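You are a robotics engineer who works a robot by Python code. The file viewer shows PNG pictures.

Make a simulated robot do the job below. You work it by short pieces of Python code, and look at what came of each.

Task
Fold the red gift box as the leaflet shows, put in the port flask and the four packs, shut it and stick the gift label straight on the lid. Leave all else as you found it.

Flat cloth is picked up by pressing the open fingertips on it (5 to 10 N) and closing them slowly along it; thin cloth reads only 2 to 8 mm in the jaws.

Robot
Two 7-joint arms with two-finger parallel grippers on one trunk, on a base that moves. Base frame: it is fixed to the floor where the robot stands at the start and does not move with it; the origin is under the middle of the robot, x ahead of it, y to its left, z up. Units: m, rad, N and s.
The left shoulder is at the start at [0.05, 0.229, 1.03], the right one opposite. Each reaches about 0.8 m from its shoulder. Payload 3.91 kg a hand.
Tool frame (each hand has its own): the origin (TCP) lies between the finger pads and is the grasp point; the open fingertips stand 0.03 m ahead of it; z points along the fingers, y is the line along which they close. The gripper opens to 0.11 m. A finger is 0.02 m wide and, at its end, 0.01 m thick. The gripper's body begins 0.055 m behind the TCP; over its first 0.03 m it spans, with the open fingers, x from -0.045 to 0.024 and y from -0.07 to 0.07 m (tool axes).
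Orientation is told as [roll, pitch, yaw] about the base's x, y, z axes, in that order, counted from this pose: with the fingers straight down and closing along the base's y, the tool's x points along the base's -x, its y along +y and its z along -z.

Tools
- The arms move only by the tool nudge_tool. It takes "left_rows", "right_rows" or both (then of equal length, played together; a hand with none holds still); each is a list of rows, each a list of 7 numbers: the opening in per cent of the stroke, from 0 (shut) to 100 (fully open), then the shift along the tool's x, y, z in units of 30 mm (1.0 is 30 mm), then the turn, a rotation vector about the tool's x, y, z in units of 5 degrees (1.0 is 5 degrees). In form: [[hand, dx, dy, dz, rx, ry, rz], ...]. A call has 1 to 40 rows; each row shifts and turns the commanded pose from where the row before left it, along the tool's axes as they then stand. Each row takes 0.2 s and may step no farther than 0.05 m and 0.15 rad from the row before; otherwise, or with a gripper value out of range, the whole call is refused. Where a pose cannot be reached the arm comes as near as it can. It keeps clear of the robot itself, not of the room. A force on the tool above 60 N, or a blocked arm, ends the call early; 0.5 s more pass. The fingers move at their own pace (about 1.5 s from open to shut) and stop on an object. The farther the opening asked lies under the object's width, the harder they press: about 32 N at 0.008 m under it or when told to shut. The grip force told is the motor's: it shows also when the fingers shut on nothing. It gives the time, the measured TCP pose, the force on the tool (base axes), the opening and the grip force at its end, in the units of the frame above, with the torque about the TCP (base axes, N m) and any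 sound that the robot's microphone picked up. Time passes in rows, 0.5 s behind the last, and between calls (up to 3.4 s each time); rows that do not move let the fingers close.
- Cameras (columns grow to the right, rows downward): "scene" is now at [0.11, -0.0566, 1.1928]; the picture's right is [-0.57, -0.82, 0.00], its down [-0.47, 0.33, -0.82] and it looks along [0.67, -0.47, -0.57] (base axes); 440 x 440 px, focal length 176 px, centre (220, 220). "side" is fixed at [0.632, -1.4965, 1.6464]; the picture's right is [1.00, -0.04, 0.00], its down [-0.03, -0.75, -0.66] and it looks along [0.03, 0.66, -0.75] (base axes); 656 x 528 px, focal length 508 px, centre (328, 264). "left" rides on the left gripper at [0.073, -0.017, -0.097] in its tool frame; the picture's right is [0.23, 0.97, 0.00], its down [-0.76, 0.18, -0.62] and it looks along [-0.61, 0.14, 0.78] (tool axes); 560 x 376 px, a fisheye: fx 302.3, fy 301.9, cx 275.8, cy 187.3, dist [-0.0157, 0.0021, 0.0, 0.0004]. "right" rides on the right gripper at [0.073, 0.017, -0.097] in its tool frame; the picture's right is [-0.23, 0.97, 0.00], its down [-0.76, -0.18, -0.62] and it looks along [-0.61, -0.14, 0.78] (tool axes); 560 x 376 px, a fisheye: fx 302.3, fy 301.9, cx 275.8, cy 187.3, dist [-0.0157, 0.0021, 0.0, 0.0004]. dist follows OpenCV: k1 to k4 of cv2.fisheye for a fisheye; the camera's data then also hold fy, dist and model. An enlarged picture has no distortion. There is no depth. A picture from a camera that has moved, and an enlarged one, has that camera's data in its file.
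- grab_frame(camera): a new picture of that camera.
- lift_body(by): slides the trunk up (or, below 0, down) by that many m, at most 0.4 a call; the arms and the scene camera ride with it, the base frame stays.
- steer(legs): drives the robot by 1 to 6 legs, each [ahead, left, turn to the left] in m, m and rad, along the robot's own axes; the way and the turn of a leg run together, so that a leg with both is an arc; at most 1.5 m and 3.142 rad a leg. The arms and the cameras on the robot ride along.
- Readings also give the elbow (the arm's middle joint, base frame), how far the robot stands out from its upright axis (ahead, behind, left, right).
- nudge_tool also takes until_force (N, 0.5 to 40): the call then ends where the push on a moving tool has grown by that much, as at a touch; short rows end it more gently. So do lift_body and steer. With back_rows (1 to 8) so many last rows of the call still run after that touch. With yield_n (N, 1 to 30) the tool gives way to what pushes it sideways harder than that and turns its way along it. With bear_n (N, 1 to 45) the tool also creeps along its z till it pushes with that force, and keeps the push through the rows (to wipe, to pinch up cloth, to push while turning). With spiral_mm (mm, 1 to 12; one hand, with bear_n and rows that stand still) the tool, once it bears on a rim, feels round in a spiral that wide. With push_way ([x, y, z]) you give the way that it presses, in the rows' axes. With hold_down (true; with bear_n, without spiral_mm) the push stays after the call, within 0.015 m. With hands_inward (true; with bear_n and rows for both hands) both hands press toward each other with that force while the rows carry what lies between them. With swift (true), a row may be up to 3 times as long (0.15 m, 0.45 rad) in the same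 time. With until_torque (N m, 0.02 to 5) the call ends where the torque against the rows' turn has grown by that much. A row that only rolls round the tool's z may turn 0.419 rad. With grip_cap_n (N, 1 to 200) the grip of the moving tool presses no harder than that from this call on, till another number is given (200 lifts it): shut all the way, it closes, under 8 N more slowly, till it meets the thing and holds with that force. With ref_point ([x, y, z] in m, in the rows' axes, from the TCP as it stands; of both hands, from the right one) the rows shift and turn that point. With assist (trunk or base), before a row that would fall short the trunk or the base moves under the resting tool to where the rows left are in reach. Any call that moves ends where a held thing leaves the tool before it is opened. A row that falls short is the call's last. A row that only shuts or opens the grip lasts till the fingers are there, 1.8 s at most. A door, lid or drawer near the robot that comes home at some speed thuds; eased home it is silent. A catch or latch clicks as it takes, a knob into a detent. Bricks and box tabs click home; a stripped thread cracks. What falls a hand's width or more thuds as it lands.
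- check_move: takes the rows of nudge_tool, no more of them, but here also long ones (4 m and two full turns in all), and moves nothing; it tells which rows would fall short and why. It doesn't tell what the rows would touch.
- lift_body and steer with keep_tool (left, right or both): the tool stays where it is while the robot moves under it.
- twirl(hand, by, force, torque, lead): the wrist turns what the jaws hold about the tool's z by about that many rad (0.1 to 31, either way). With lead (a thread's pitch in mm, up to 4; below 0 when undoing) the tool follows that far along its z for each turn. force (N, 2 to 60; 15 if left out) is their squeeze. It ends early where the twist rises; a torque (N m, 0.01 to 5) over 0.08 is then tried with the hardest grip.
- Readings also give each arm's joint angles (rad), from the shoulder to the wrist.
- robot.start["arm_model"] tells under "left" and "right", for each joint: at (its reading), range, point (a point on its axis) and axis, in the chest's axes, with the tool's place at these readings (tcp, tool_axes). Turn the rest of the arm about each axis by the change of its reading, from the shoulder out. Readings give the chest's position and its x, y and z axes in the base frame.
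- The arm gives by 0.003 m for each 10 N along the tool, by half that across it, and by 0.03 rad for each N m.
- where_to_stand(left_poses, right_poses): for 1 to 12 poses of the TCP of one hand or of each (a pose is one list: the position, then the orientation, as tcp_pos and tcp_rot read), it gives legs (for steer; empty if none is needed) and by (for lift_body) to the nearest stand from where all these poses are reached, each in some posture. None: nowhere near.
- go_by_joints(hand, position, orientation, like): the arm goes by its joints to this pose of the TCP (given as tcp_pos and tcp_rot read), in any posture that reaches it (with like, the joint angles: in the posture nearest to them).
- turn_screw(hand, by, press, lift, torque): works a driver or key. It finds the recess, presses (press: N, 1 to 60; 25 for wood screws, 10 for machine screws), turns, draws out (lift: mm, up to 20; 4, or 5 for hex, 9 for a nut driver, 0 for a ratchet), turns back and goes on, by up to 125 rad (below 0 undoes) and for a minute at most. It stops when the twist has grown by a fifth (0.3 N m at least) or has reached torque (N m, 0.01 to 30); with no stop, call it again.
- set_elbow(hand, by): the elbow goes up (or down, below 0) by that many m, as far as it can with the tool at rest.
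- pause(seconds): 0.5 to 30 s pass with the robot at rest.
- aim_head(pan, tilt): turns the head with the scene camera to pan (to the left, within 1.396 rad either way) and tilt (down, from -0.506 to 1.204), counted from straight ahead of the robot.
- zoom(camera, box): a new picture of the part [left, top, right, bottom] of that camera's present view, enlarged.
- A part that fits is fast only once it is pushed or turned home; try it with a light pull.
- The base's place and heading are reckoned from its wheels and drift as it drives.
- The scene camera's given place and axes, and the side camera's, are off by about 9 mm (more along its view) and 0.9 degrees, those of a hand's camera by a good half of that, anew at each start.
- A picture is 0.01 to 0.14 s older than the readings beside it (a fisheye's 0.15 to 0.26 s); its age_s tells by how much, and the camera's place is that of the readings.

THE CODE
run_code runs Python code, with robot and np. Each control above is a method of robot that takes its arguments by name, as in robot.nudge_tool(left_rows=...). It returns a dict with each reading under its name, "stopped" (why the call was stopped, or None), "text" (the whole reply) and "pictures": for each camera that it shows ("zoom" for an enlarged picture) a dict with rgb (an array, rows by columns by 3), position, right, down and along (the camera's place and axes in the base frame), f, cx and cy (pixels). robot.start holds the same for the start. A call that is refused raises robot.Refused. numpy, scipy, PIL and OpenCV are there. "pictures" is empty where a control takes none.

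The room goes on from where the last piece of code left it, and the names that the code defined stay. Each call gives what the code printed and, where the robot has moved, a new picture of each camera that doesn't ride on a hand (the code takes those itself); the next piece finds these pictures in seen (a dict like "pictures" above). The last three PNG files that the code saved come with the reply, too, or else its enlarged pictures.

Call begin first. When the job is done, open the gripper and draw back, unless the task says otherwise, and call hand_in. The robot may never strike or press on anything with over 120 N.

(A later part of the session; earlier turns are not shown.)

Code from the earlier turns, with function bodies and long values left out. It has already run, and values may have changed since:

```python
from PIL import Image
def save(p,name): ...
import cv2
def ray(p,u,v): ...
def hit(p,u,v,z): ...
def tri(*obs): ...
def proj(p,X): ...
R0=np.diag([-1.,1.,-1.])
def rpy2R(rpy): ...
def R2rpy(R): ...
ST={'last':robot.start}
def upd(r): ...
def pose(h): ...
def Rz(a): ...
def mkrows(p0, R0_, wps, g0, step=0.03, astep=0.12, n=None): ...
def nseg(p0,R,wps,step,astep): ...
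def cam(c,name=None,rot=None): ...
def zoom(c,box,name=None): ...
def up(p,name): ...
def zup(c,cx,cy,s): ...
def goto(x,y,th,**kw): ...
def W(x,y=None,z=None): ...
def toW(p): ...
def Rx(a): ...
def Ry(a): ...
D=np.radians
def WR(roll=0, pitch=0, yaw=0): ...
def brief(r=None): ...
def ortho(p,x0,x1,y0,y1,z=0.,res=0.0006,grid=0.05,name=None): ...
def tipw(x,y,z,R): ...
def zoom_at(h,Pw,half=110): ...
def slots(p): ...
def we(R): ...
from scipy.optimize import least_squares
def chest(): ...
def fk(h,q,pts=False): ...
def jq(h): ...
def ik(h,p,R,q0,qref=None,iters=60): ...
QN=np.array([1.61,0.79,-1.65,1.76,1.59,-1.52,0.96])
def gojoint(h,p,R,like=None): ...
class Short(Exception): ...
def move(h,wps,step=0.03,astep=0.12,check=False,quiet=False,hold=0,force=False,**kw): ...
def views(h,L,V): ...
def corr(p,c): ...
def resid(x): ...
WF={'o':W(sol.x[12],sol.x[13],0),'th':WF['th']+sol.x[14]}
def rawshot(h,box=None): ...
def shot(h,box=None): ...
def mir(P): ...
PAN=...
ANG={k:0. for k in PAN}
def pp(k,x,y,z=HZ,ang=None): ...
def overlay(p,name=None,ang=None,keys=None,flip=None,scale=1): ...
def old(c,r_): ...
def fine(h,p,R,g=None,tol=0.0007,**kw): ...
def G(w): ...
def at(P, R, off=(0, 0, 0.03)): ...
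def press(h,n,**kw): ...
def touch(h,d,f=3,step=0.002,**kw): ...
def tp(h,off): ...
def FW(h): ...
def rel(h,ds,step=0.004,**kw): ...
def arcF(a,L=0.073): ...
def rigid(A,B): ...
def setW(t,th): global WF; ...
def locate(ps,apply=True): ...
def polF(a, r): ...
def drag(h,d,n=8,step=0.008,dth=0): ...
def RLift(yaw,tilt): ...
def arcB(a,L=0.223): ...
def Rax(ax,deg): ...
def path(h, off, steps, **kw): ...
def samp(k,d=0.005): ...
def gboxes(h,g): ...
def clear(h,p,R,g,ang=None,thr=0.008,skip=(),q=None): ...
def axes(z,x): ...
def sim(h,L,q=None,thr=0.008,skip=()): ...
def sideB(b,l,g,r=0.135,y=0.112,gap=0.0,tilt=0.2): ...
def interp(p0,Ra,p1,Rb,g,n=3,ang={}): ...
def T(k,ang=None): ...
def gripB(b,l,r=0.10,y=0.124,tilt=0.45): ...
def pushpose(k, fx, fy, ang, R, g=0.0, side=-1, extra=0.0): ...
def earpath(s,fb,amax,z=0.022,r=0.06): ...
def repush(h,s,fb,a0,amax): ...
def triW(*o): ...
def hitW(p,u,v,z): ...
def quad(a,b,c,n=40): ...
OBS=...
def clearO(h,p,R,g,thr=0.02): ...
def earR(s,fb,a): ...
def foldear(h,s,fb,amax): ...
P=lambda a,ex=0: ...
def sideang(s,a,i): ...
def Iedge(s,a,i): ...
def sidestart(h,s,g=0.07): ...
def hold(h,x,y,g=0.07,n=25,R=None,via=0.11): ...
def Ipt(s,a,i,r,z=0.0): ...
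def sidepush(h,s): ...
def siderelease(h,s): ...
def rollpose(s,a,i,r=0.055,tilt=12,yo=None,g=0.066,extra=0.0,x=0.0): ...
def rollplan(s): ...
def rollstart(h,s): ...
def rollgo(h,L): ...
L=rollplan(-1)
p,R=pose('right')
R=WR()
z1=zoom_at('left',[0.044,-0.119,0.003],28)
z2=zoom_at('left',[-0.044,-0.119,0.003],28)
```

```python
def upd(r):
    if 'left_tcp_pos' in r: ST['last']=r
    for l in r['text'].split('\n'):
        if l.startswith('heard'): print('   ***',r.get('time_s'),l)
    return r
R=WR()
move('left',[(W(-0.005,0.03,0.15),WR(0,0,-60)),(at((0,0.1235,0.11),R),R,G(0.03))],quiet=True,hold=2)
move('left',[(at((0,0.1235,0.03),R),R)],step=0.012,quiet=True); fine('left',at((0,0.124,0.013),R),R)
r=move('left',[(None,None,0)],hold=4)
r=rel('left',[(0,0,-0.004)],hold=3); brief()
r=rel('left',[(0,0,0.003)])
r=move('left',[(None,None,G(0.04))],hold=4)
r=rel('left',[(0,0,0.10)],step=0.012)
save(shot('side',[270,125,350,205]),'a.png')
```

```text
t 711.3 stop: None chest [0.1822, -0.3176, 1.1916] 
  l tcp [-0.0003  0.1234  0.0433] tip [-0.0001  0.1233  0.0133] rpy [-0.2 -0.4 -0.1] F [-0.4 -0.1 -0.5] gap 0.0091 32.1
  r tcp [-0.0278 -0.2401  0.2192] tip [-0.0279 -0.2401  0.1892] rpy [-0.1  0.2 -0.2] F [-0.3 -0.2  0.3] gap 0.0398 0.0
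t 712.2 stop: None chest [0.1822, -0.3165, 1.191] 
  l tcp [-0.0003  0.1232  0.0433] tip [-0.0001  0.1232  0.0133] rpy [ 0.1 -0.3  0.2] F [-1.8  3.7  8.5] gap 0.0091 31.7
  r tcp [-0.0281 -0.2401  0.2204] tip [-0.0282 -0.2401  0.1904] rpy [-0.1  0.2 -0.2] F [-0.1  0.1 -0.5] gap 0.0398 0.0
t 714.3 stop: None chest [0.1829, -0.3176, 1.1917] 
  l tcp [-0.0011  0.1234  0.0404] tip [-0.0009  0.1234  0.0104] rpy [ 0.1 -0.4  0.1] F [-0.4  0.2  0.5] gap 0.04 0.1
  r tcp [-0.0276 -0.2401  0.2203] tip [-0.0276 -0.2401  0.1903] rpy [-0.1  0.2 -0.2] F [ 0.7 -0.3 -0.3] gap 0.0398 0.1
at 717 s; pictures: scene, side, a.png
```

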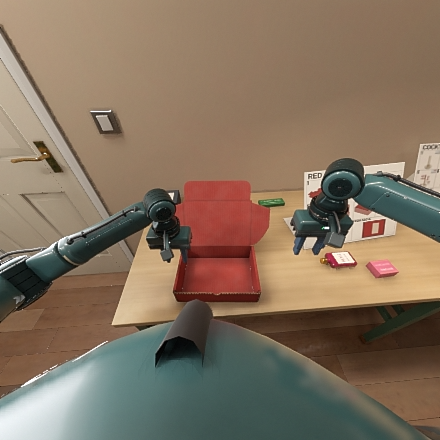

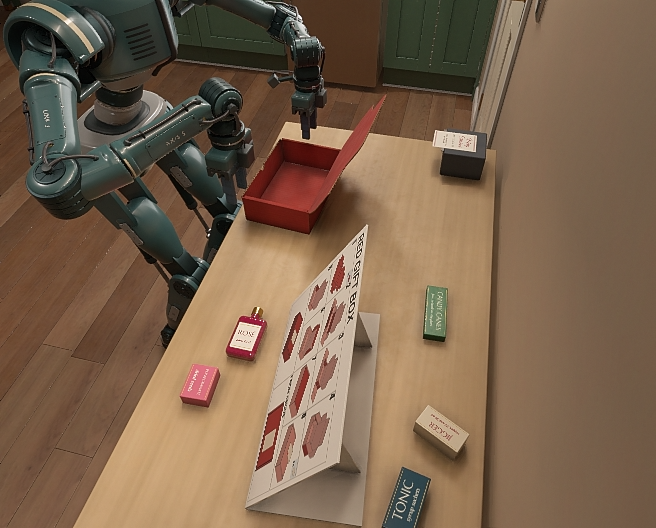

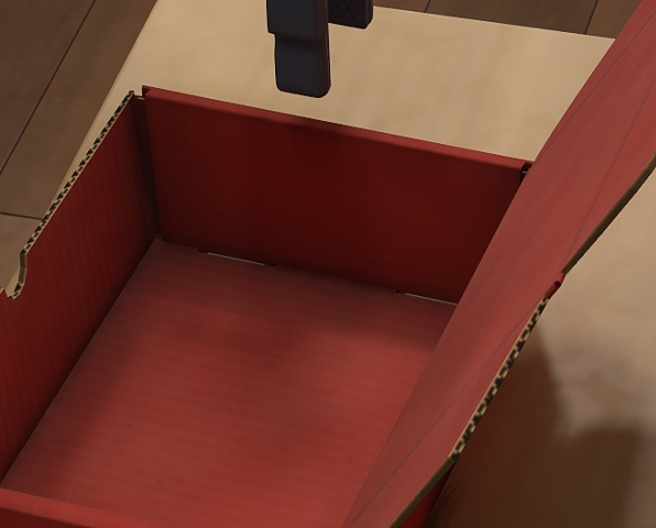

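```python
def walltest(h,s):
    R=WR(); g=0.04
    fine(h,at((0,s*0.114,0.09),R,(0,-s*g/2,0.03)),R,G(g)); fine(h,at((0,s*0.114,0.062),R,(0,-s*g/2,0.03)),R)
    for k in range(5):
        rel(h,[(0,s*0.003,0)],hold=3); print(s,tp(h,(0,-s*g/2,0.03)),FW(h))
        if abs(FW(h)[1])>6: break
    fine(h,at((0,s*0.110,0.062),R,(0,-s*g/2,0.03)),R); rel(h,[(0,0,0.06)],step=0.02)
move('right',[(W(-0.02,-0.06,0.2),WR(0,0,90))],quiet=True)
hold('right',-0.005,-0.04,n=25,via=0.13)
walltest('left',1)
rel('right',[(0,0,0.02),(0,0,0.13)],step=0.02)
move('right',[(W(-0.01,-0.13,0.16),WR(),G(0.04))],quiet=True)
move('left',[(W(-0.02,0.06,0.17),WR(0,0,-90))],quiet=True)
hold('left',-0.005,0.04,n=25,via=0.13)
walltest('right',-1)
save(shot('side',[225,120,365,260]),'b.png')
```

```text
hold clear []
hold [-2.5 -5.3 26.1]
1 [0.0003 0.118  0.0618] [ 0.6 -0.4  0.5]
1 [0.0005 0.1202 0.0633] [ 1.5 -4.2 -1.8]
1 [-0.      0.1199  0.0636] [ 0.9 -6.3 -0.6]
hold clear []
hold [-4.8  4.9 24.5]
-1 [-0.0006 -0.1153  0.0614] [ 0.3 -0.5 -0.3]
-1 [-0.0005 -0.1194  0.0615] [ 0.2  0.4 -0.2]
-1 [-0.0017 -0.1209  0.0619] [ 0.3  2.7 -0.4]
-1 [-0.0009 -0.1221  0.0613] [-0.5  5.7 -0.2]
-1 [-0.0006 -0.125   0.0629] [0.2 7.9 0.7]
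at 764 s; pictures: scene, side, b.png
```

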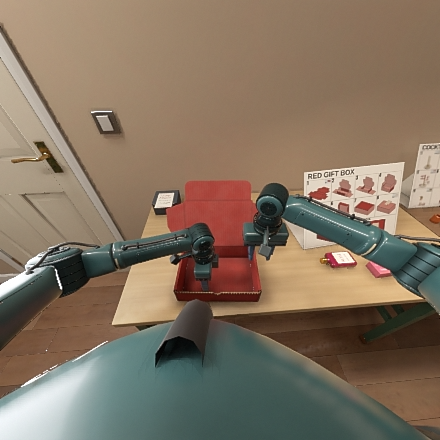

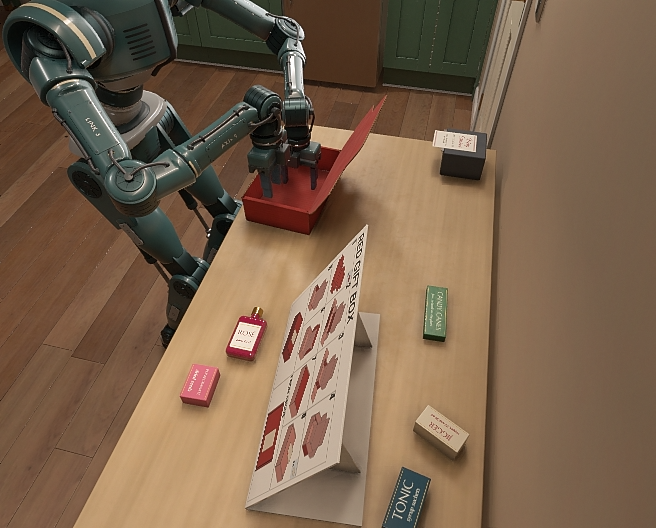

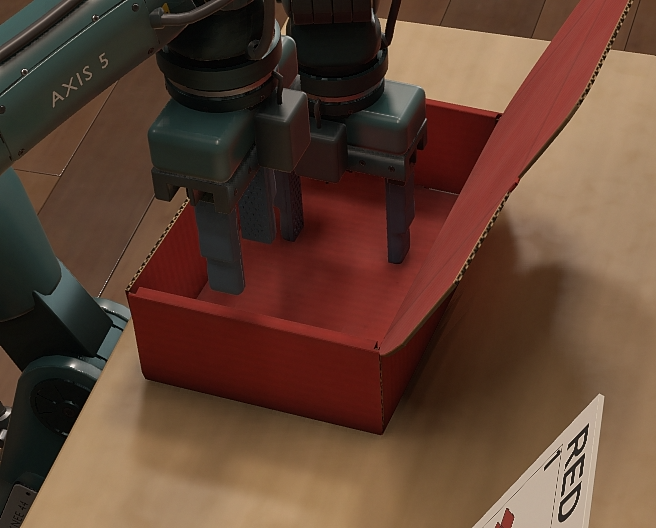

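```python
rel('left',[(0,0,0.02),(0,0,0.14)],step=0.02)
move('left',[(W(-0.05,0.25,0.25),WR(0,0,0),100)],quiet=True)
move('right',[(W(-0.06,-0.2,0.25),WR(0,0,0),100)],quiet=True)
pg=shot('side',[395,275,475,355]); pj=shot('side',[400,393,480,473]); pt=shot('side',[365,448,455,528]); pf=shot('side',[170,300,280,410])
Image.fromarray(np.hstack([pg['rgb'],pj['rgb']])).save('a.png'); Image.fromarray(np.hstack([pt['rgb'],pf['rgb']])).save('b.png')
pw=shot('side',[300,400,600,528]); save(pw,'c.png')
```

```text
at 771 s; pictures: scene, side, a.png, b.png, c.png
```

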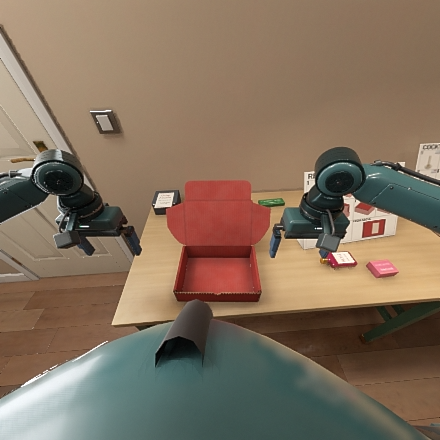

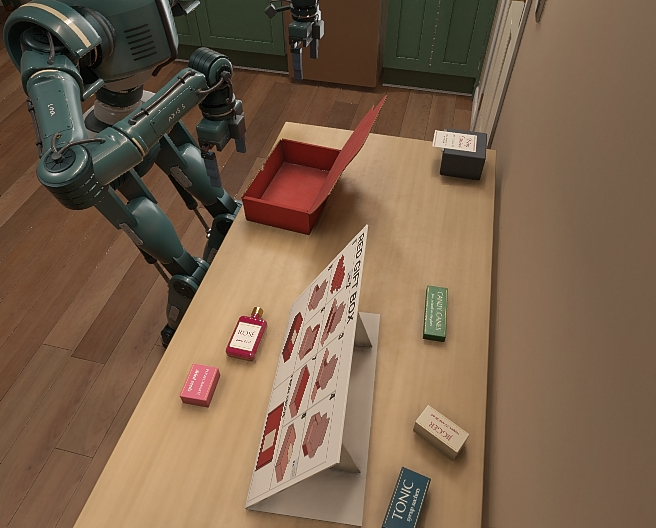

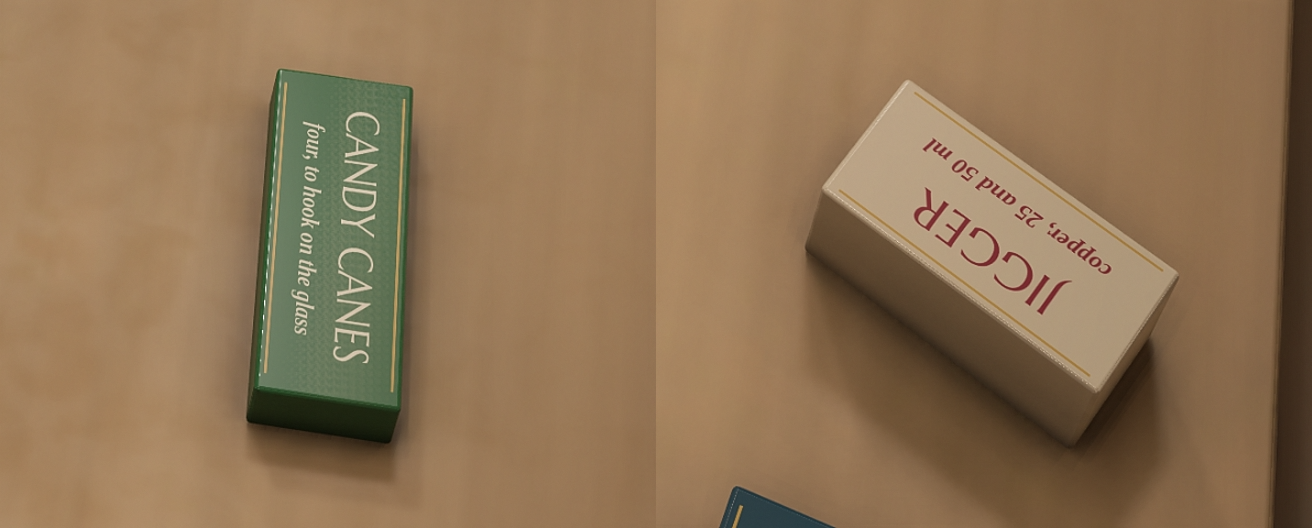

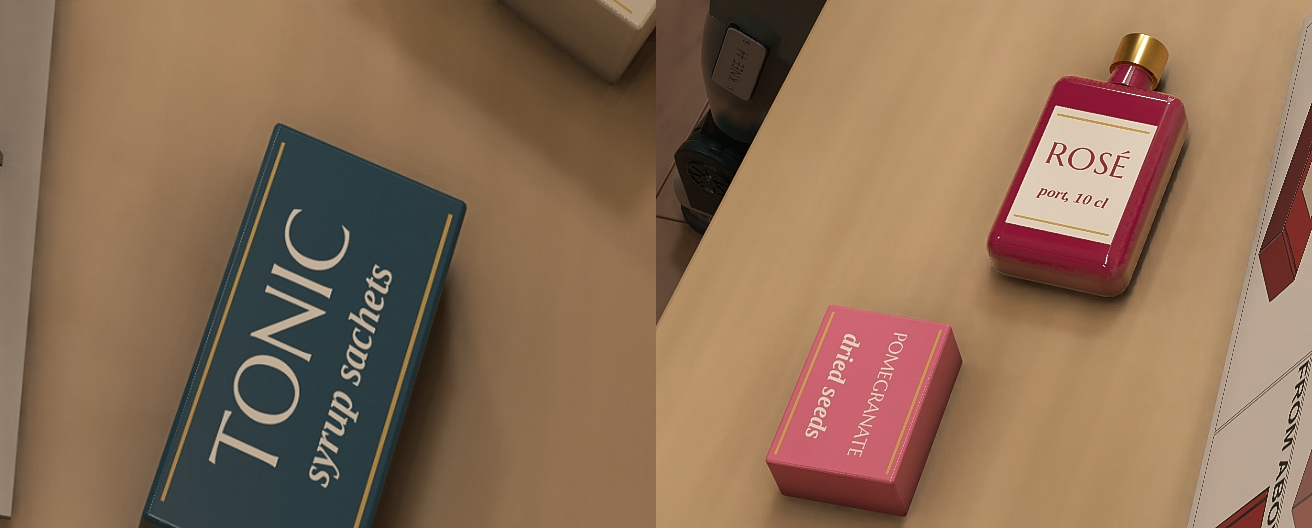

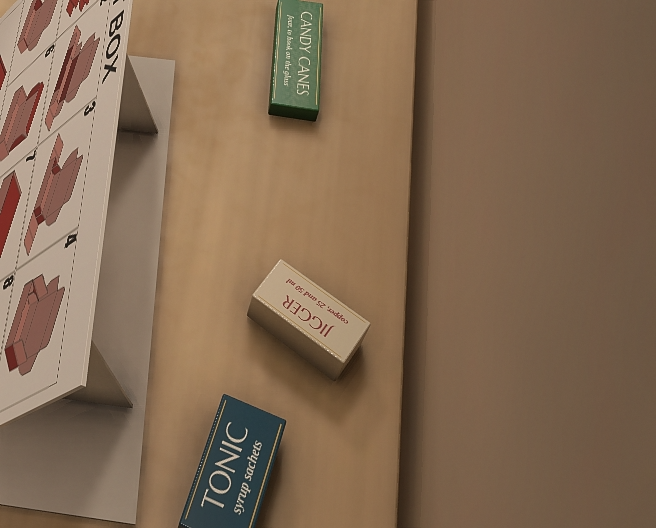

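```python
def cuboid(p,top,bot,name):
    # top: 4 px corners in order; bot: dict index->px of the corner below
    def f(x):
        cx,cy,th,a,b,h=x; out=[]
        C=[np.array([cx,cy,0])+Rz(th)@np.array([sx*a/2,sy*b/2,0]) for sx,sy in((1,1),(1,-1),(-1,-1),(-1,1))]
        for i,uv in enumerate(top):
            if uv is not None: out+=list(proj(p,W(C[i]+[0,0,h]))[0]-uv)
        for i,uv in bot.items(): out+=list(proj(p,W(C[i]))[0]-uv)
        return out
    P=[hitW(p,*uv,0.03) for uv in top]; c=np.mean(P,0); d=P[0]-P[3]
    s=least_squares(f,[c[0],c[1],np.arctan2(d[1],d[0]),np.linalg.norm(d),np.linalg.norm(P[0]-P[1]),0.03])
    print(name,s.x,'deg',round(np.degrees(s.x[2]),1),'res',np.abs(s.fun).max().round(1)); return s.x
IT={}
IT['green']=cuboid(pg,[(278,68),(414,87),(402,406),(254,386)],{2:(391,444),3:(246,422)},'green')
IT['jig']=cuboid(pj,[(821-656,188),(907-656,78),(1180-656,273),(1098-656,394)],{0:(805-656,249),3:(1075-656,447)},'jig')
IT['pink']=cuboid(pf,[(830-656,304),(952-656,325),(892-656,484),(765-656,462)],{1:(963-656,361),2:(907-656,517),3:(780-656,495)},'pink')
print([hitW(pt,*uv,0.035) for uv in((277,122),(467,204),(143,512))])
print([hitW(pf,u-656,v,0.024) for u,v in((1056,76),(1182,96),(1122,280),(985,255))],hitW(pf,1143-656,42,0.014))
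print('back edge',hitW(pw,417,10,0),hitW(pw,398,520,0))
ps=shot('side'); print('front edge',[hitW(ps,u,v,0) for u,v in((286,122),(160,360),(76,526))])
```

```text
green [ 0.4239 -0.2751  1.707   0.1274  0.045   0.0209] deg 97.8 res 1.1
jig [ 0.4792 -0.5366  2.7598  0.085   0.0414  0.038 ] deg 158.1 res 2.3
pink [ 0.028  -0.5847  1.7018  0.0698  0.0518  0.0287] deg 97.5 res 1.1
[array([ 0.4274, -0.6222,  0.035 ]), array([ 0.4768, -0.6272,  0.035 ]), array([ 0.4176, -0.7205,  0.035 ])]
[array([ 0.0358, -0.4195,  0.024 ]), array([ 0.0922, -0.4123,  0.024 ]), array([ 0.1043, -0.5041,  0.024 ]), array([ 0.0457, -0.5108,  0.024 ])] [ 0.0607 -0.3846  0.014 ]
back edge [ 0.53   -0.1703  0.    ] [ 0.5711 -0.6592  0.    ]
front edge [array([-0.1465,  0.3066,  0.    ]), array([-0.0823, -0.5541,  0.    ]), array([-0.0529, -0.8666,  0.    ])]
at 771 s; pictures: none, as the robot has not moved
```

```python
IT['tonic']=np.array([0.447,-0.675,D(84.3),0.10,0.05,0.035]); IT['flask']=np.array([0.0695,-0.462,D(96.5),0.092,0.06,0.026])
TA=np.arctan2(0.0936,1.1732); TO=np.array([-0.1465,0.3066,0]); TABo=W(TO); TABth=WF['th']+TA
def toT(p): return Rz(TABth).T@(np.array(p)-TABo)
def fromT(u,v,z=0): return TABo+Rz(TABth)@np.array([u,v,z])
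print(np.degrees(TA),TABth,'robot',toT(chest()[0]))
for k,x in IT.items(): print(k,toT(W(x[0],x[1],0)))
ITB={k:(W(x[0],x[1],0),x[2]+WF['th'],x[3:]) for k,x in IT.items()}
print('leaflet top',toT(W(0.271,-0.305,0.267)),toT(W(0.342,-0.716,0.267)))
def grasp(k,tilt=0,flip=0,z=0.036,along=0.0):
    c,th,sz=ITB[k]; R=Rz(th+np.pi*flip)@Ry(D(tilt))@R0
    return c+np.array([0,0,z])+Rz(th)@[along,0,0],R
def stand(h,ps):
    r=robot.where_to_stand(**{h+'_poses':[[float(v) for v in np.r_[p,R2rpy(R)]] for p,R in ps]})
    return r
for k,t,f in(('green',0,0),('jig',0,1),('jig',-40,1),('tonic',0,0)):
    r=stand('right',[grasp(k,t,f)]); print(k,t,r['text'])
```

```text
4.561498232542664 -0.28230793822858324 robot [-0.3069 -0.2923  0.4312]
green [ 0.5223 -0.6252  0.    ]
jig [ 0.5567 -0.8903  0.    ]
pink [ 0.1031 -0.9024  0.    ]
tonic [ 0.5136 -1.0257  0.    ]
flask [ 0.1542 -0.7833  0.    ]
leaflet top [ 0.3675 -0.6429  0.267 ] [ 0.4056 -1.0582  0.267 ]
green 0 legs: [[0.15, -0.3, 0.0], [0.0, 0.0, 1.571]]
by: -0.3
jig 0 legs: [[0.15, -0.525, 0.0], [0.0, 0.0, 1.571]]
by: -0.2
jig -40 legs: [[0.15, -0.375, 0.0], [0.0, 0.0, 0.524]]
by: -0.2
tonic 0 legs: [[0.15, -0.6, 0.0], [0.0, 0.0, 1.047]]
by: -0.3
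at 771 s; pictures: scene, side
```

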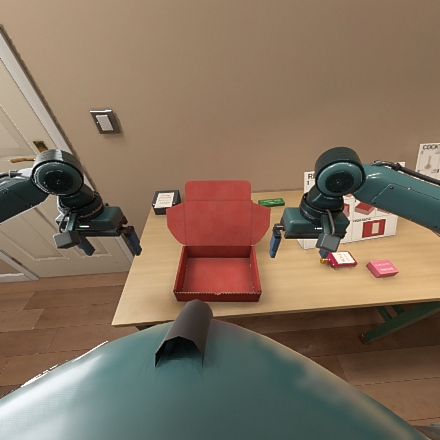

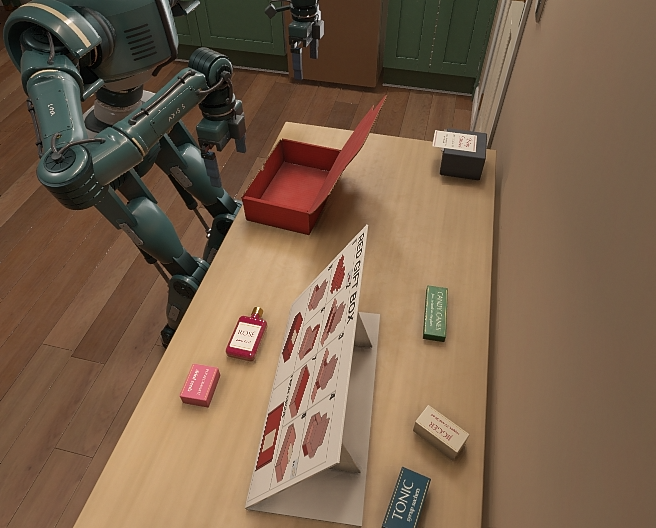

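```python
from scipy.optimize import minimize
def segm(p):
    im=cv2.GaussianBlur(p['rgb'].astype(np.float32),(0,0),0.8); r_,g_,b_=im[...,0]+2,im[...,1]+2,im[...,2]+2
    red=np.clip((r_/g_-1.55)/0.3,0,1); valid=(r_>g_*1.1)&(r_>b_*1.2)&(r_>25)
    return red.astype(np.float32),cv2.erode(valid.astype(np.uint8),np.ones((5,5),np.uint8)).astype(np.float32)
def render(p,ang,dx,keys=None):
    H_,W_=p['rgb'].shape[:2]; m=np.zeros((H_,W_),np.uint8); Q=Rz(dx[2])
    for k in (keys or PAN):
        Rk,tk=T(k,ang); P=np.array(PAN[k][3])
        if p.get('model'): P=np.vstack([np.linspace(P[i],P[(i+1)%len(P)],5)[:-1] for i in range(len(P))])
        for z in (0.0003,0.0027):
            X=(np.c_[P,np.full(len(P),z)]@Rk.T+tk)@Q.T+[dx[0],dx[1],0]
            X=X@Rz(WF['th']).T+WF['o']
            if ((X-p['position'])@p['along']).min()<0.01: continue
            cv2.fillPoly(m,[np.int32(np.round((proj(p,X)-0.5)*16))],255,cv2.LINE_AA,4)
    return m.astype(np.float32)/255
def fitbox(ps,free=(),posefree=True,apply=True):
    S=[segm(p) for p in ps]
    # only pixels near the first guess count
    Wt=[cv2.dilate((render(p,ANG,(0,0,0))>0.5).astype(np.uint8),np.ones((61,61),np.uint8))*v for p,(r_,v) in zip(ps,S)]
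    def un(x):
        A=dict(ANG); A.update({k:ANG[k]+x[3+i]*1.0 for i,k in enumerate(free)})
        return A,((x[0]*0.001,x[1]*0.001,x[2]*0.007) if posefree else (0,0,0))
    def f(x):
        A,dx=un(x); return sum(float((np.abs(render(p,A,dx)-r_)*w).sum()) for p,(r_,v),w in zip(ps,S,Wt))+0.5*np.abs(x).sum()
    x0=np.zeros(3+len(free)); s=minimize(f,x0,method='Nelder-Mead',options=dict(initial_simplex=np.vstack([x0,np.eye(len(x0))*4]),xatol=0.15,fatol=2,maxfev=250+120*len(free)))
    A,dx=un(s.x); print('fit shift',np.round(dx[:2],4),'deg',np.degrees(dx[2]).round(2),{k:round(A[k],1) for k in free},'cost',round(f(x0)),round(s.fun))
    if apply: ANG.update(A); setW(dx[:2],dx[2])
move('right',[(W(-0.03,-0.17,0.24),WR(0,5,90))],quiet=True,hold=2)
move('left',[(W(-0.03,0.17,0.24),WR(0,5,-90))],quiet=True,hold=2)
ps=[shot('left'),shot('right')]
fitbox(ps,free=('lid','F','B'))
Image.fromarray(np.vstack([overlay(p,scale=1.5,keys=['SL','SR','F','B','lid','DL','DR','tuck','IL','IR']) for p in ps])).save('a.png')
c,th,sz=ITB['flask']; Rf=Rz(th)@R0
move('right',[(c+[0,0,0.16]+Rz(th)@[-0.03,0,0],Rf)],quiet=True,hold=3)
pfl=shot('right',[150,0,400,200]); cw=toW(c); ortho(pfl,cw[0]-0.08,cw[0]+0.08,cw[1]-0.08,cw[1]+0.1,z=0.024,res=0.0003,grid=0.01,name='b.png'); print(cw)
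```

```text
fit shift [ 0.002  -0.0036] deg 0.08 {'lid': np.float64(-30.1), 'F': np.float64(89.2), 'B': np.float64(91.0)} cost 6809 3348
[ 0.0668 -0.4585  0.    ]
at 781 s; pictures: scene, side, a.png, b.png
```

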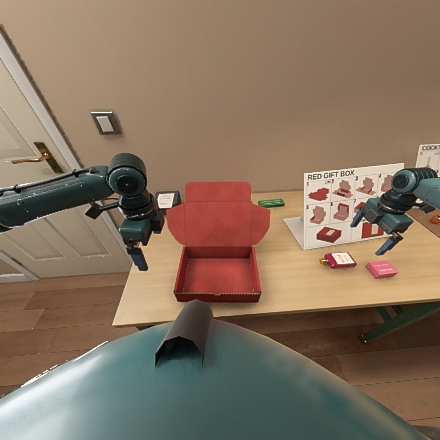

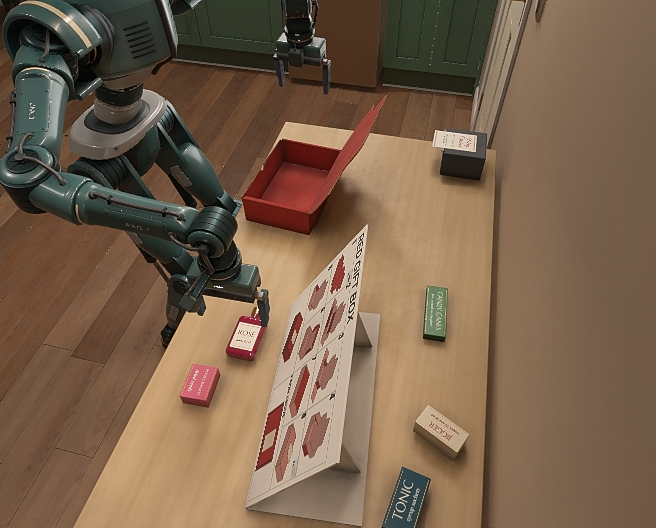

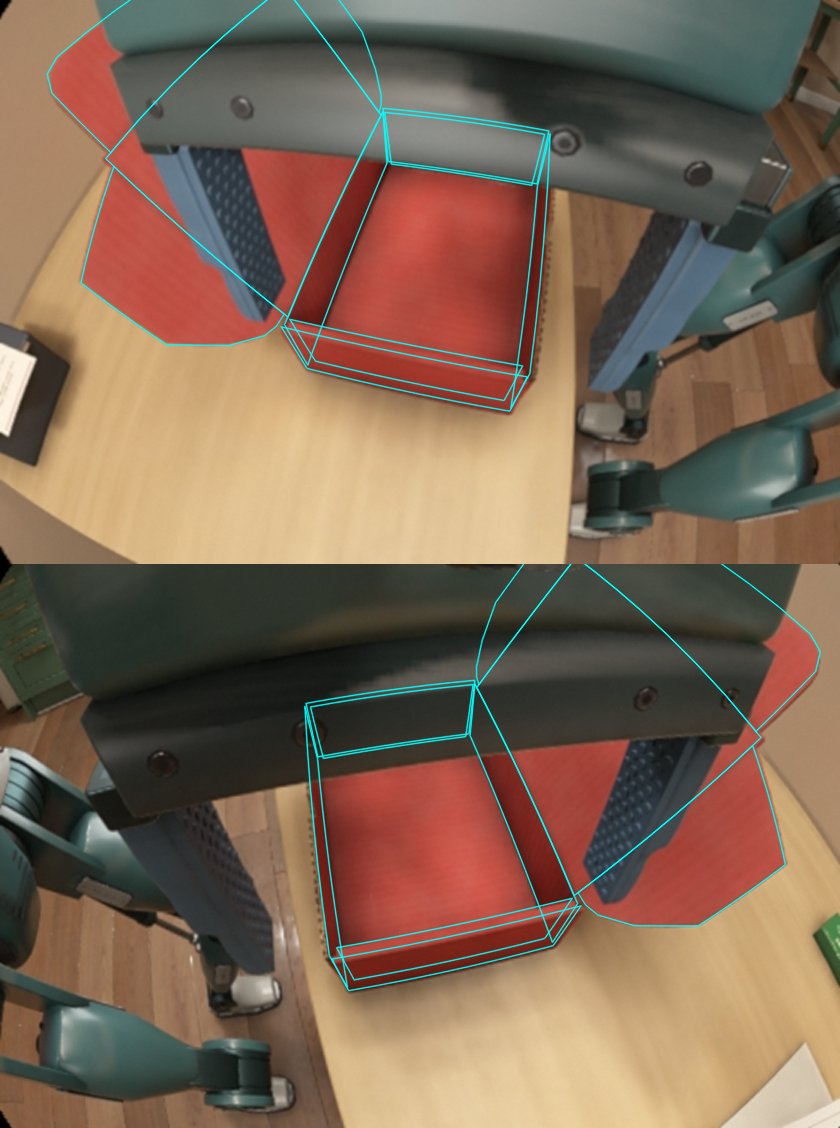

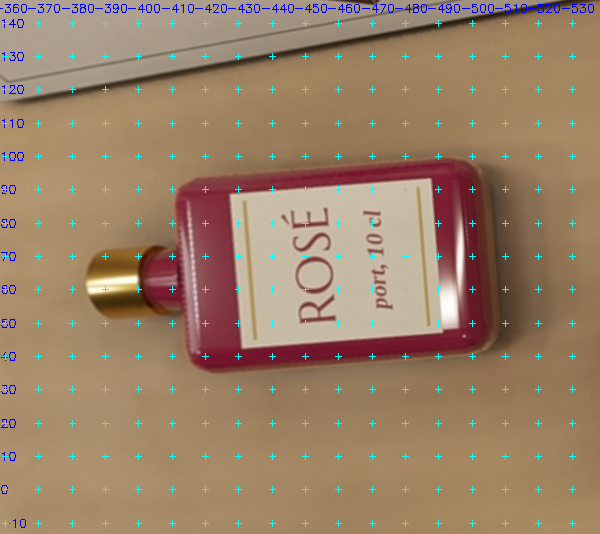

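```python
ANG['F']=86.5;ANG['B']=90;ANG['lid']=-29.5
Rf=WR(0,0,94.5); P=np.array([0.067,-0.457,0.0045])
print(clearO('right',at(P,Rf),Rf,0.076,0.03))
move('right',[(at(P+[0,0,0.05],Rf),Rf,G(0.076))],quiet=True,hold=2); fine('right',at(P+[0,0,0.035],Rf),Rf)
move('right',[(at(P,Rf),Rf)],step=0.006,quiet=True,until_force=5); brief()
move('right',[(None,None,0)],hold=5,grip_cap_n=22)
r=rel('right',[(0,0,0.02),(-0.02,0,0.12)],step=0.012,hold=2); brief()
up(shot('right'),'a.png')
```

```text
[('tip-', 'leaflet', 27), ('tip+', 'flask', 6), ('fin+', 'flask', 6), ('tip-', 'flask', 2), ('fin-', 'flask', -1)]
t 785.5 stop: None chest [0.1813, -0.3183, 1.1941] 
  l tcp [-0.0317  0.1707  0.2373] tip [-0.0317  0.1734  0.2074] rpy [  0.    5.2 -90.1] F [0.1 0.6 0.7] gap 0.1105 0.0
  r tcp [ 0.0678 -0.458   0.0357] tip [ 0.0676 -0.4581  0.0057] rpy [ 0.3  0.2 94.4] F [-0.2  0.6  0.2] gap 0.0757 0.0
t 787.5 stop: None chest [0.1813, -0.3183, 1.1941] 
  l tcp [-0.0317  0.1707  0.2373] tip [-0.0317  0.1734  0.2074] rpy [  0.    5.2 -90.1] F [-0.5 -0.4 -0.9] gap 0.1105 0.0
  r tcp [ 0.0679 -0.4579  0.0358] tip [ 0.0677 -0.458   0.0058] rpy [ 0.3  0.2 94.4] F [0.2 0.2 0.1] gap 0.0616 21.1
t 790.2 stop: None chest [0.1815, -0.3184, 1.1972] 
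  l tcp [-0.0315  0.1706  0.2372] tip [-0.0315  0.1733  0.2073] rpy [  0.    5.2 -90.1] F [-0.3 -0.6 -0.1] gap 0.1105 0.0
  r tcp [ 0.0478 -0.4592  0.1542] tip [ 0.0477 -0.4593  0.1242] rpy [ 0.2  0.2 94.4] F [-0.1 -0.3 -2.7] gap 0.0616 20.6
at 790 s; pictures: scene, side, a.png
```

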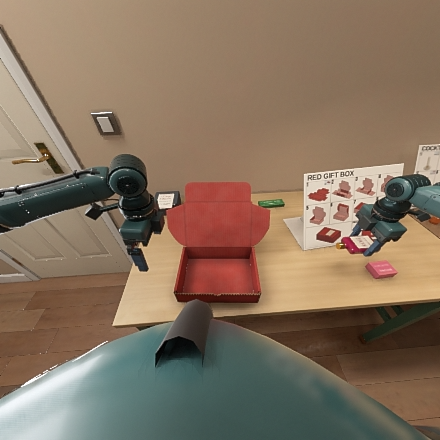

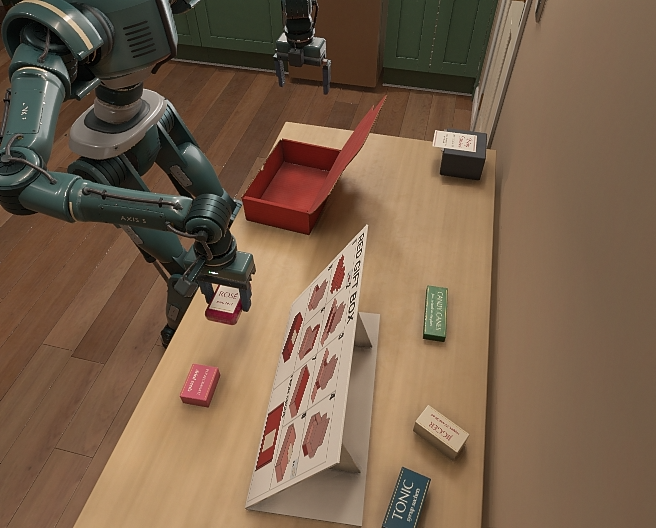

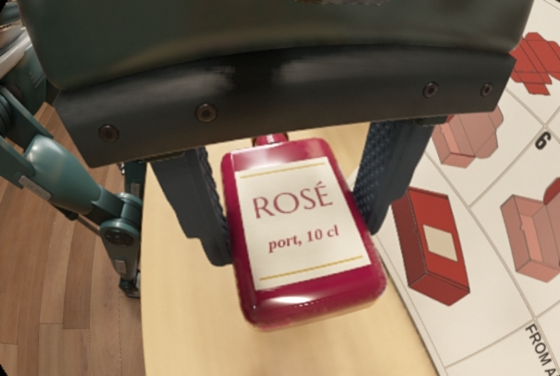

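```python
move('left',[(W(-0.08,0.26,0.25),WR(0,0,-20))],quiet=True)
R=WR(); P=np.array([0.001,-0.066,0.0088])
move('right',[(W(0.0,-0.30,0.17),WR(0,0,60)),(W(-0.01,-0.15,0.17),WR(0,0,15)),(at(P+[0,0,0.11],R),R)],step=0.02,astep=0.08,quiet=True)
fine('right',at(P+[0,0,0.09],R),R)
overlay(shot('right'),'a.png',scale=2,keys=['base','SR','IR','F','B'])
print(clear('right',at(P,R),R,0.068))
```

```text
[('tip+', 'base', 6), ('tip-', 'base', 6), ('fin-', 'PR', 5), ('blk-', 'PR', 5), ('fin-', 'IR', 5), ('blk-', 'IR', 5)]
at 799 s; pictures: scene, side, a.png
```

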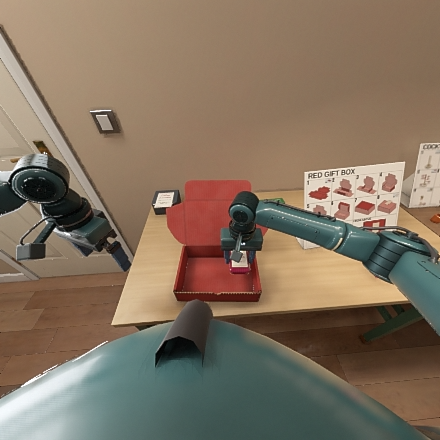

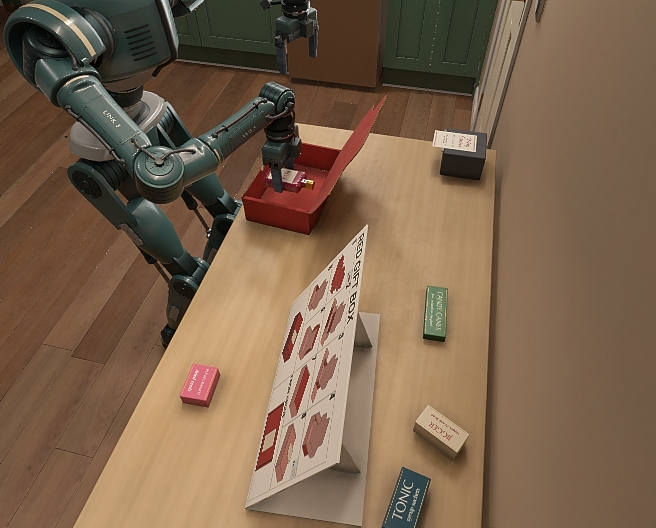

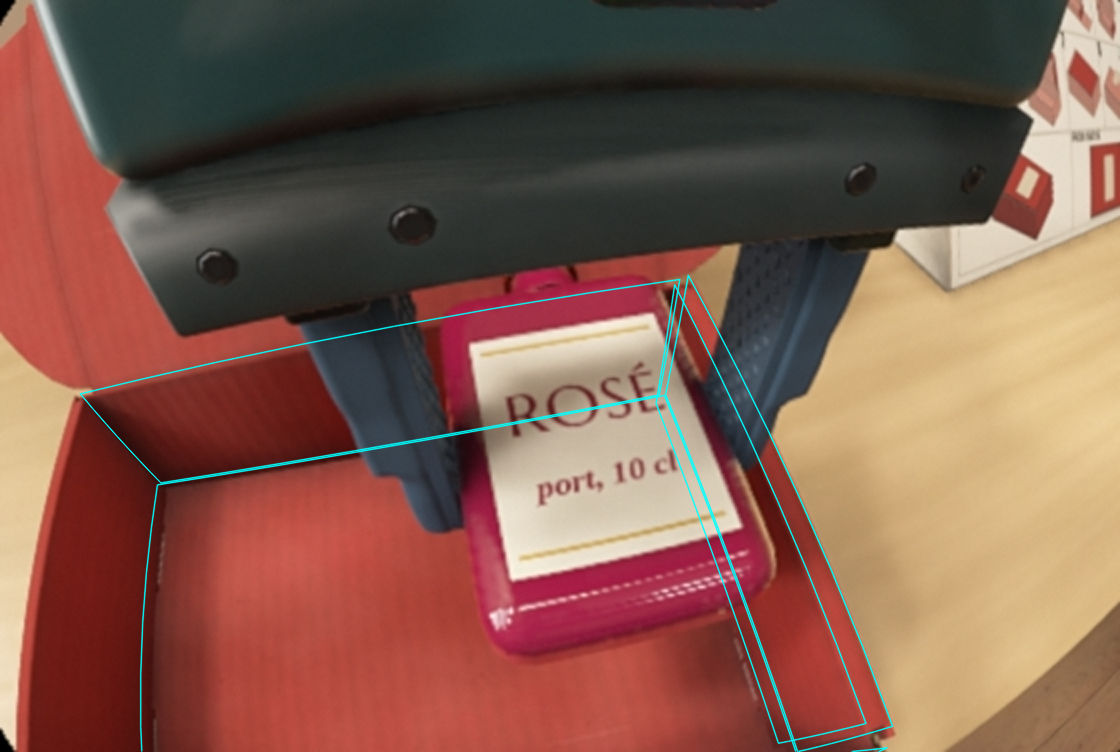

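```python
def putdown(h,P,R,w):
    r=move(h,[(at(P+[0,0,0.012],R),R)],step=0.005,quiet=True,until_force=6)
    if r['stopped']: print('early contact'); brief(); return False
    fine(h,at(P+[0,0,0.008],R),R)
    r=touch(h,(0,0,-0.014),f=2.5); print('down',tp(h,(0,0,0.03)),FW(h),r['stopped'] is not None)
    move(h,[(None,None,G(w+0.007))],hold=4,quiet=True)
    rel(h,[(0,0,0.03),(0,0,0.1)],step=0.012,hold=2); return True
putdown('right',P,R,0.0616)
up(shot('right'),'a.png')
```

```text
down [ 0.0008 -0.0653  0.009 ] [-0.3  0.1 -1.2] True
at 809 s; pictures: scene, side, a.png
```

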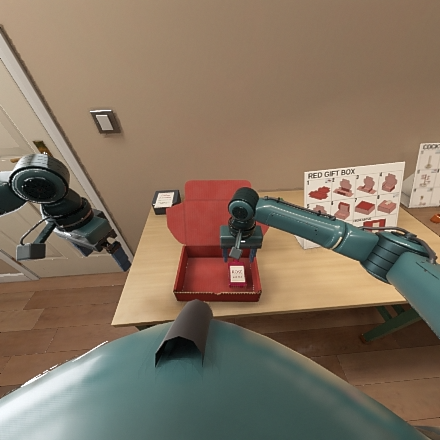

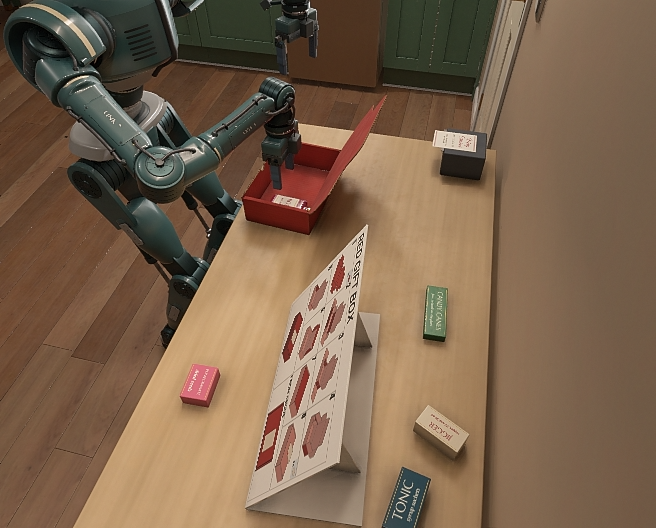

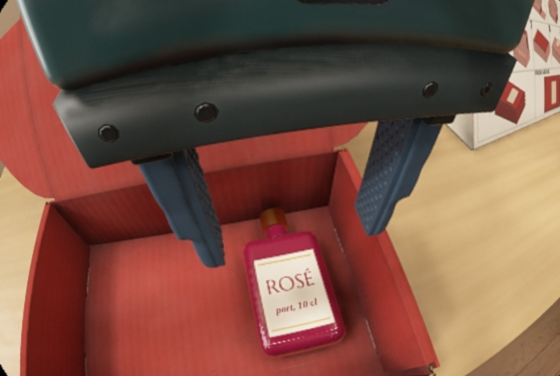

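```python
c,th,sz=ITB['pink']; Rp=Rz(th)@R0
move('right',[(W(-0.02,-0.15,0.17),WR(0,0,15)),(W(-0.02,-0.35,0.17),WR(0,0,60)),(c+[0,0,0.13]+Rz(th)@[-0.01,0,0],Rp)],quiet=True,hold=3)
pk=shot('right',[150,0,400,200]); cw=toW(c); ortho(pk,cw[0]-0.06,cw[0]+0.06,cw[1]-0.07,cw[1]+0.07,z=0.029,res=0.00025,grid=0.01,name='b.png'); print(cw)
move('right',[(c+[0,0,0.036],Rp)],check=True)
```

```text
[ 0.0252 -0.5812  0.    ]
every row is in reach
at 814 s; pictures: scene, side, b.png
```

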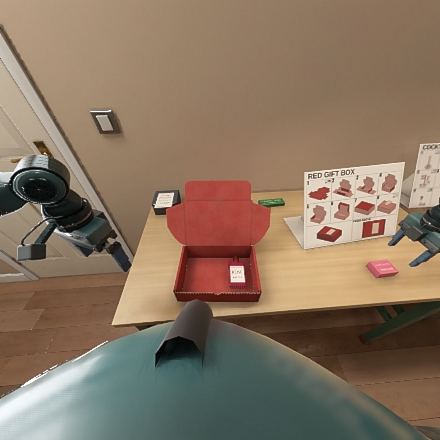

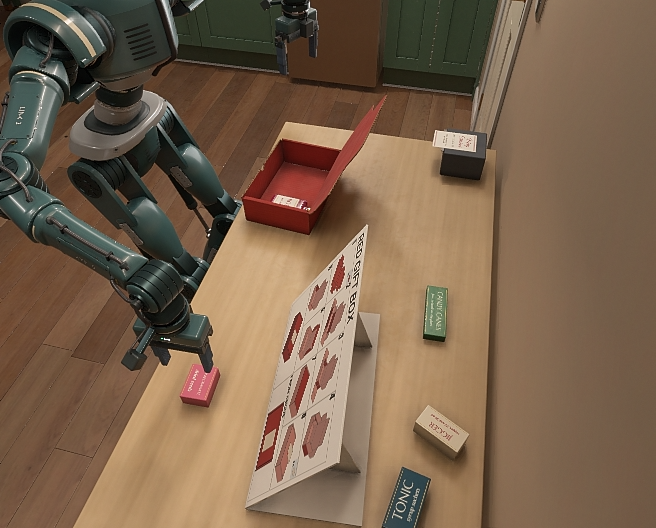

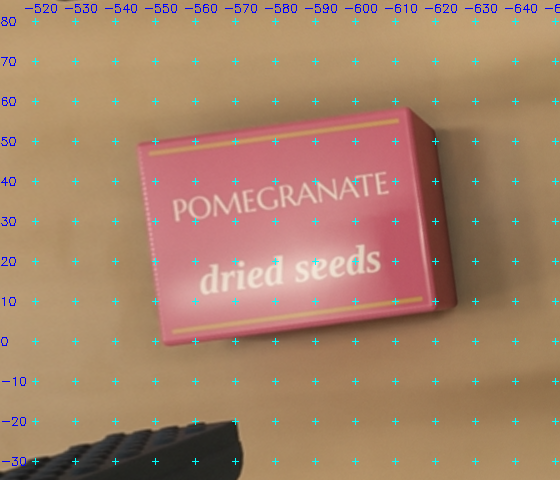

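```python
Rp=WR(0,0,97.3); P=np.array([0.029,-0.5825,0.007])
move('right',[(at(P+[0,0,0.04],Rp),Rp,G(0.07))],quiet=True,hold=2); fine('right',at(P+[0,0,0.03],Rp),Rp)
move('right',[(at(P,Rp),Rp)],step=0.006,quiet=True,until_force=5)
r=move('right',[(None,None,0)],hold=5,grip_cap_n=14); w=r['right_finger_gap']; z0=tp('right',(0,0,0.03))[2]
rel('right',[(0,0,0.02),(-0.02,0.02,0.12)],step=0.012)
R=WR(); P=np.array([0.001,-0.064,0.030+z0])
move('right',[(W(0.0,-0.32,0.17),WR(0,0,60)),(W(-0.01,-0.15,0.17),WR(0,0,15)),(at(P+[0,0,0.085],R),R)],step=0.025,astep=0.1,quiet=True)
fine('right',at(P+[0,0,0.06],R),R)
putdown('right',P,R,w)
up(shot('right'),'a.png')
```

```text
t 820.0 stop: None chest [0.1809, -0.3172, 1.1915] 
  l tcp [-0.0786  0.2612  0.2513] tip [-0.0786  0.2611  0.2213] rpy [ -0.2  -0.1 -20.1] F [ 0.4 -0.7  0. ] gap 0.1105 0.2
  r tcp [ 0.029  -0.5819  0.0365] tip [ 0.0289 -0.5819  0.0065] rpy [ 0.1  0.1 97.4] F [-0.7 -0.4 -0.1] gap 0.0511 11.7
down [ 0.0005 -0.0646  0.0423] [-0.4 -0.7  0.4] True
at 839 s; pictures: scene, side, a.png
```

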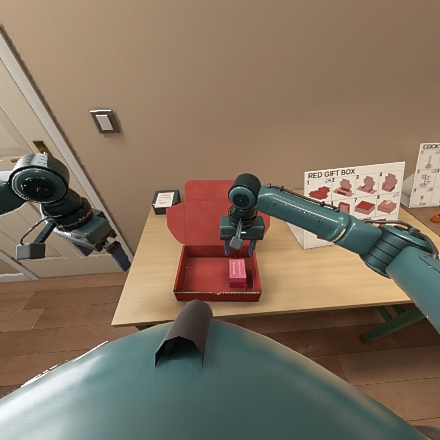

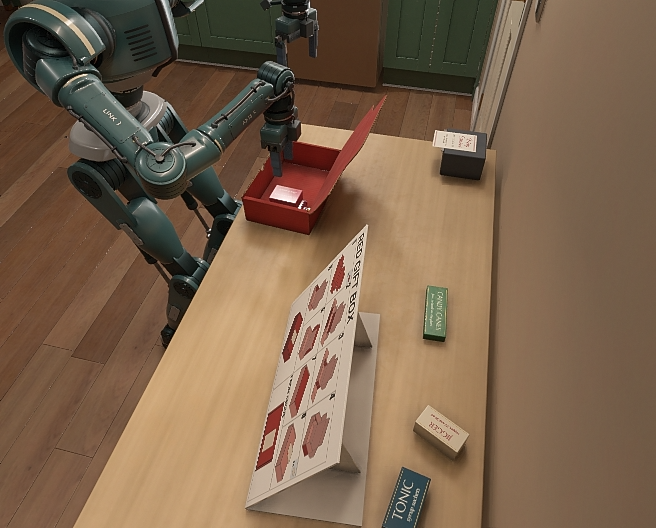

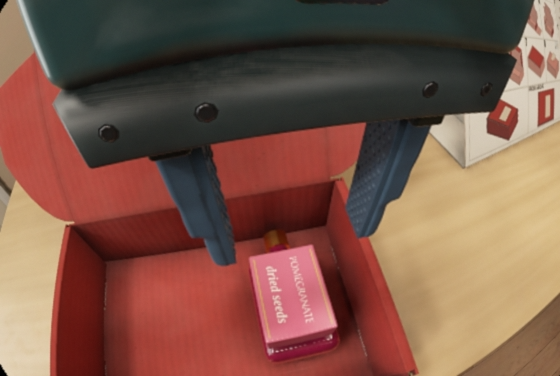

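```python
del OBS['flask']
real_chest=chest
def armclear(h,q,pts):
    P=fk(h,q,True)[2]; out=[]
    for a,b,rad in((P[1],P[3],0.058),(P[3],P[5],0.047)):
        s=np.clip((pts-a)@(b-a)/((b-a)@(b-a)),0,1); out.append(np.linalg.norm(pts-a-s[:,None]*(b-a),axis=1).min()-rad)
    return min(out)
def trystance(u,v,hd,z,targets,h='right',verbose=True):
    global chest
    chest=lambda:(fromT(u,v,z),Rz(TABth+D(hd)))
    res=[]
    try:
        for nm,p,R in targets:
            best=None
            for q0 in (QN,[0.3,1.3,-0.2,0.8,0,-1.0,0],[1.5,1.3,-1.5,0.8,1.5,-1.2,0],[1.57,1.4,-2.4,0.8,2.2,-1.2,0],[0.2,1.5,-1.5,0.8,0,-1,0],[-0.8,1.6,-0.6,0.8,0,-1,0],[0.8,1.6,-2.2,0.8,0,1,0]):
                q,e,a=ik(h,p,R,q0,qref=q0,iters=50)
                if e<0.002 and a<0.02:
                    c=armclear(h,q,OBS['leaflet'])
                    if best is None or c>best[0]: best=(c,q,toT(fk(h,q,True)[2][3]))
            res.append(best)
            if verbose: print('  ',nm,None if best is None else (round(best[0],3),best[1].round(2),best[2].round(2)))
    finally: chest=real_chest
    return res
TG=[]
for nm,k,t,f in(('jig0','jig',0,1),('jig15','jig',-15,1),('tonic0','tonic',0,0),('tonic-25','tonic',-25,0),('green','green',0,0)):
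    p,R=grasp(k,t,f,z=0.04); TG.append((nm,p,R)); print(nm,clearO('right',p,R,0.07,0.04),toT(p-0.19*R[:,2]))
for st in((-0.22,-0.95,90,0.40),(-0.22,-0.95,90,0.48),(-0.20,-0.95,90,0.44),(-0.20,-0.95,70,0.44)):
    print(st); trystance(*st,TG)
```

```text
jig0 [] [ 0.5567 -0.8903  0.23  ]
jig15 [] [ 0.5127 -0.8684  0.2235]
tonic0 [('tip+', 'leaflet', 27), ('fin+', 'leaflet', 39)] [ 0.5136 -1.0257  0.23  ]
tonic-25 [('tip+', 'leaflet', 31), ('fin+', 'leaflet', 36)] [ 0.4993 -1.1047  0.2122]
green [] [ 0.5223 -0.6252  0.23  ]
(-0.22, -0.95, 90, 0.4)
   jig0 (np.float64(0.024), array([-1.13,  1.76, -0.81,  0.84, -2.64, -0.88,  0.27]), array([ 0.32, -0.85,  0.41]))
   jig15 (np.float64(0.013), array([ 0.82,  1.82, -1.96,  1.14, -1.05,  0.61, -1.95]), array([ 0.31, -0.95,  0.43]))
   tonic0 (np.float64(0.012), array([ 0.48,  1.78, -2.35,  1.06,  0.42,  0.75,  1.29]), array([ 0.32, -0.94,  0.44]))
   tonic-25 (np.float64(-0.008), array([ 1.8 ,  2.42, -2.16,  0.93,  2.18, -1.05, -1.52]), array([ 0.23, -1.11,  0.34]))
   green (np.float64(-0.013), array([ 1.31,  1.13, -2.55,  0.38, -0.4 ,  1.11,  2.08]), array([ 0.29, -0.77,  0.35]))
(-0.22, -0.95, 90, 0.48)
   jig0 (np.float64(0.018), array([ 0.26,  1.37, -1.98,  0.48,  0.17,  0.9 , -2.71]), array([ 0.31, -0.89,  0.4 ]))
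   jig15 (np.float64(0.021), array([ 1.02,  1.52, -2.55,  0.91,  2.74, -0.44,  0.85]), array([ 0.32, -0.89,  0.45]))
   tonic0 (np.float64(0.007), array([ 0.15,  1.43, -2.38,  0.8 ,  0.95,  0.85,  1.14]), array([ 0.31, -0.91,  0.42]))
   tonic-25 (np.float64(-0.022), array([-0.86,  1.25, -1.16,  0.59,  1.09,  1.08,  0.89]), array([ 0.3 , -0.98,  0.4 ]))
   green None
(-0.2, -0.95, 90, 0.44)
   jig0 (np.float64(0.041), array([ 1.03,  1.66, -2.38,  0.89, -0.32,  0.76, -2.51]), array([ 0.34, -0.92,  0.44]))
   jig15 (np.float64(0.027), array([ 0.84,  1.75, -2.08,  1.17, -1.05,  0.49, -1.88]), array([ 0.34, -0.94,  0.46]))
   tonic0 (np.float64(0.022), array([ 0.56,  1.69, -2.48,  1.09,  0.57,  0.68,  1.18]), array([ 0.34, -0.93,  0.45]))
   tonic-25 (np.float64(-0.006), array([ 1.87,  2.46, -2.24,  0.95,  2.16, -0.98, -1.55]), array([ 0.24, -1.12,  0.36]))
   green (np.float64(0.008), array([ 1.26,  1.12, -2.55,  0.47, -0.37,  0.99,  2.11]), array([ 0.3 , -0.77,  0.38]))
(-0.2, -0.95, 70, 0.44)
   jig0 (np.float64(0.032), array([ 1.47,  1.29, -2.48,  0.85,  2.35, -0.86,  0.96]), array([ 0.34, -0.99,  0.41]))
   jig15 (np.float64(0.018), array([ 1.63,  1.35, -2.54,  1.12,  1.73, -0.73,  1.49]), array([ 0.34, -1.01,  0.43]))
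   tonic0 (np.float64(0.017), array([-0.09,  1.7 , -1.07,  1.19,  2.41, -0.65, -1.06]), array([ 0.33, -1.08,  0.46]))
   tonic-25 (np.float64(0.019), array([ 2.22,  2.19, -2.39,  1.15,  1.77, -1.  , -1.22]), array([ 0.23, -1.19,  0.33]))
   green None
at 839 s; pictures: none, as the robot has not moved
```

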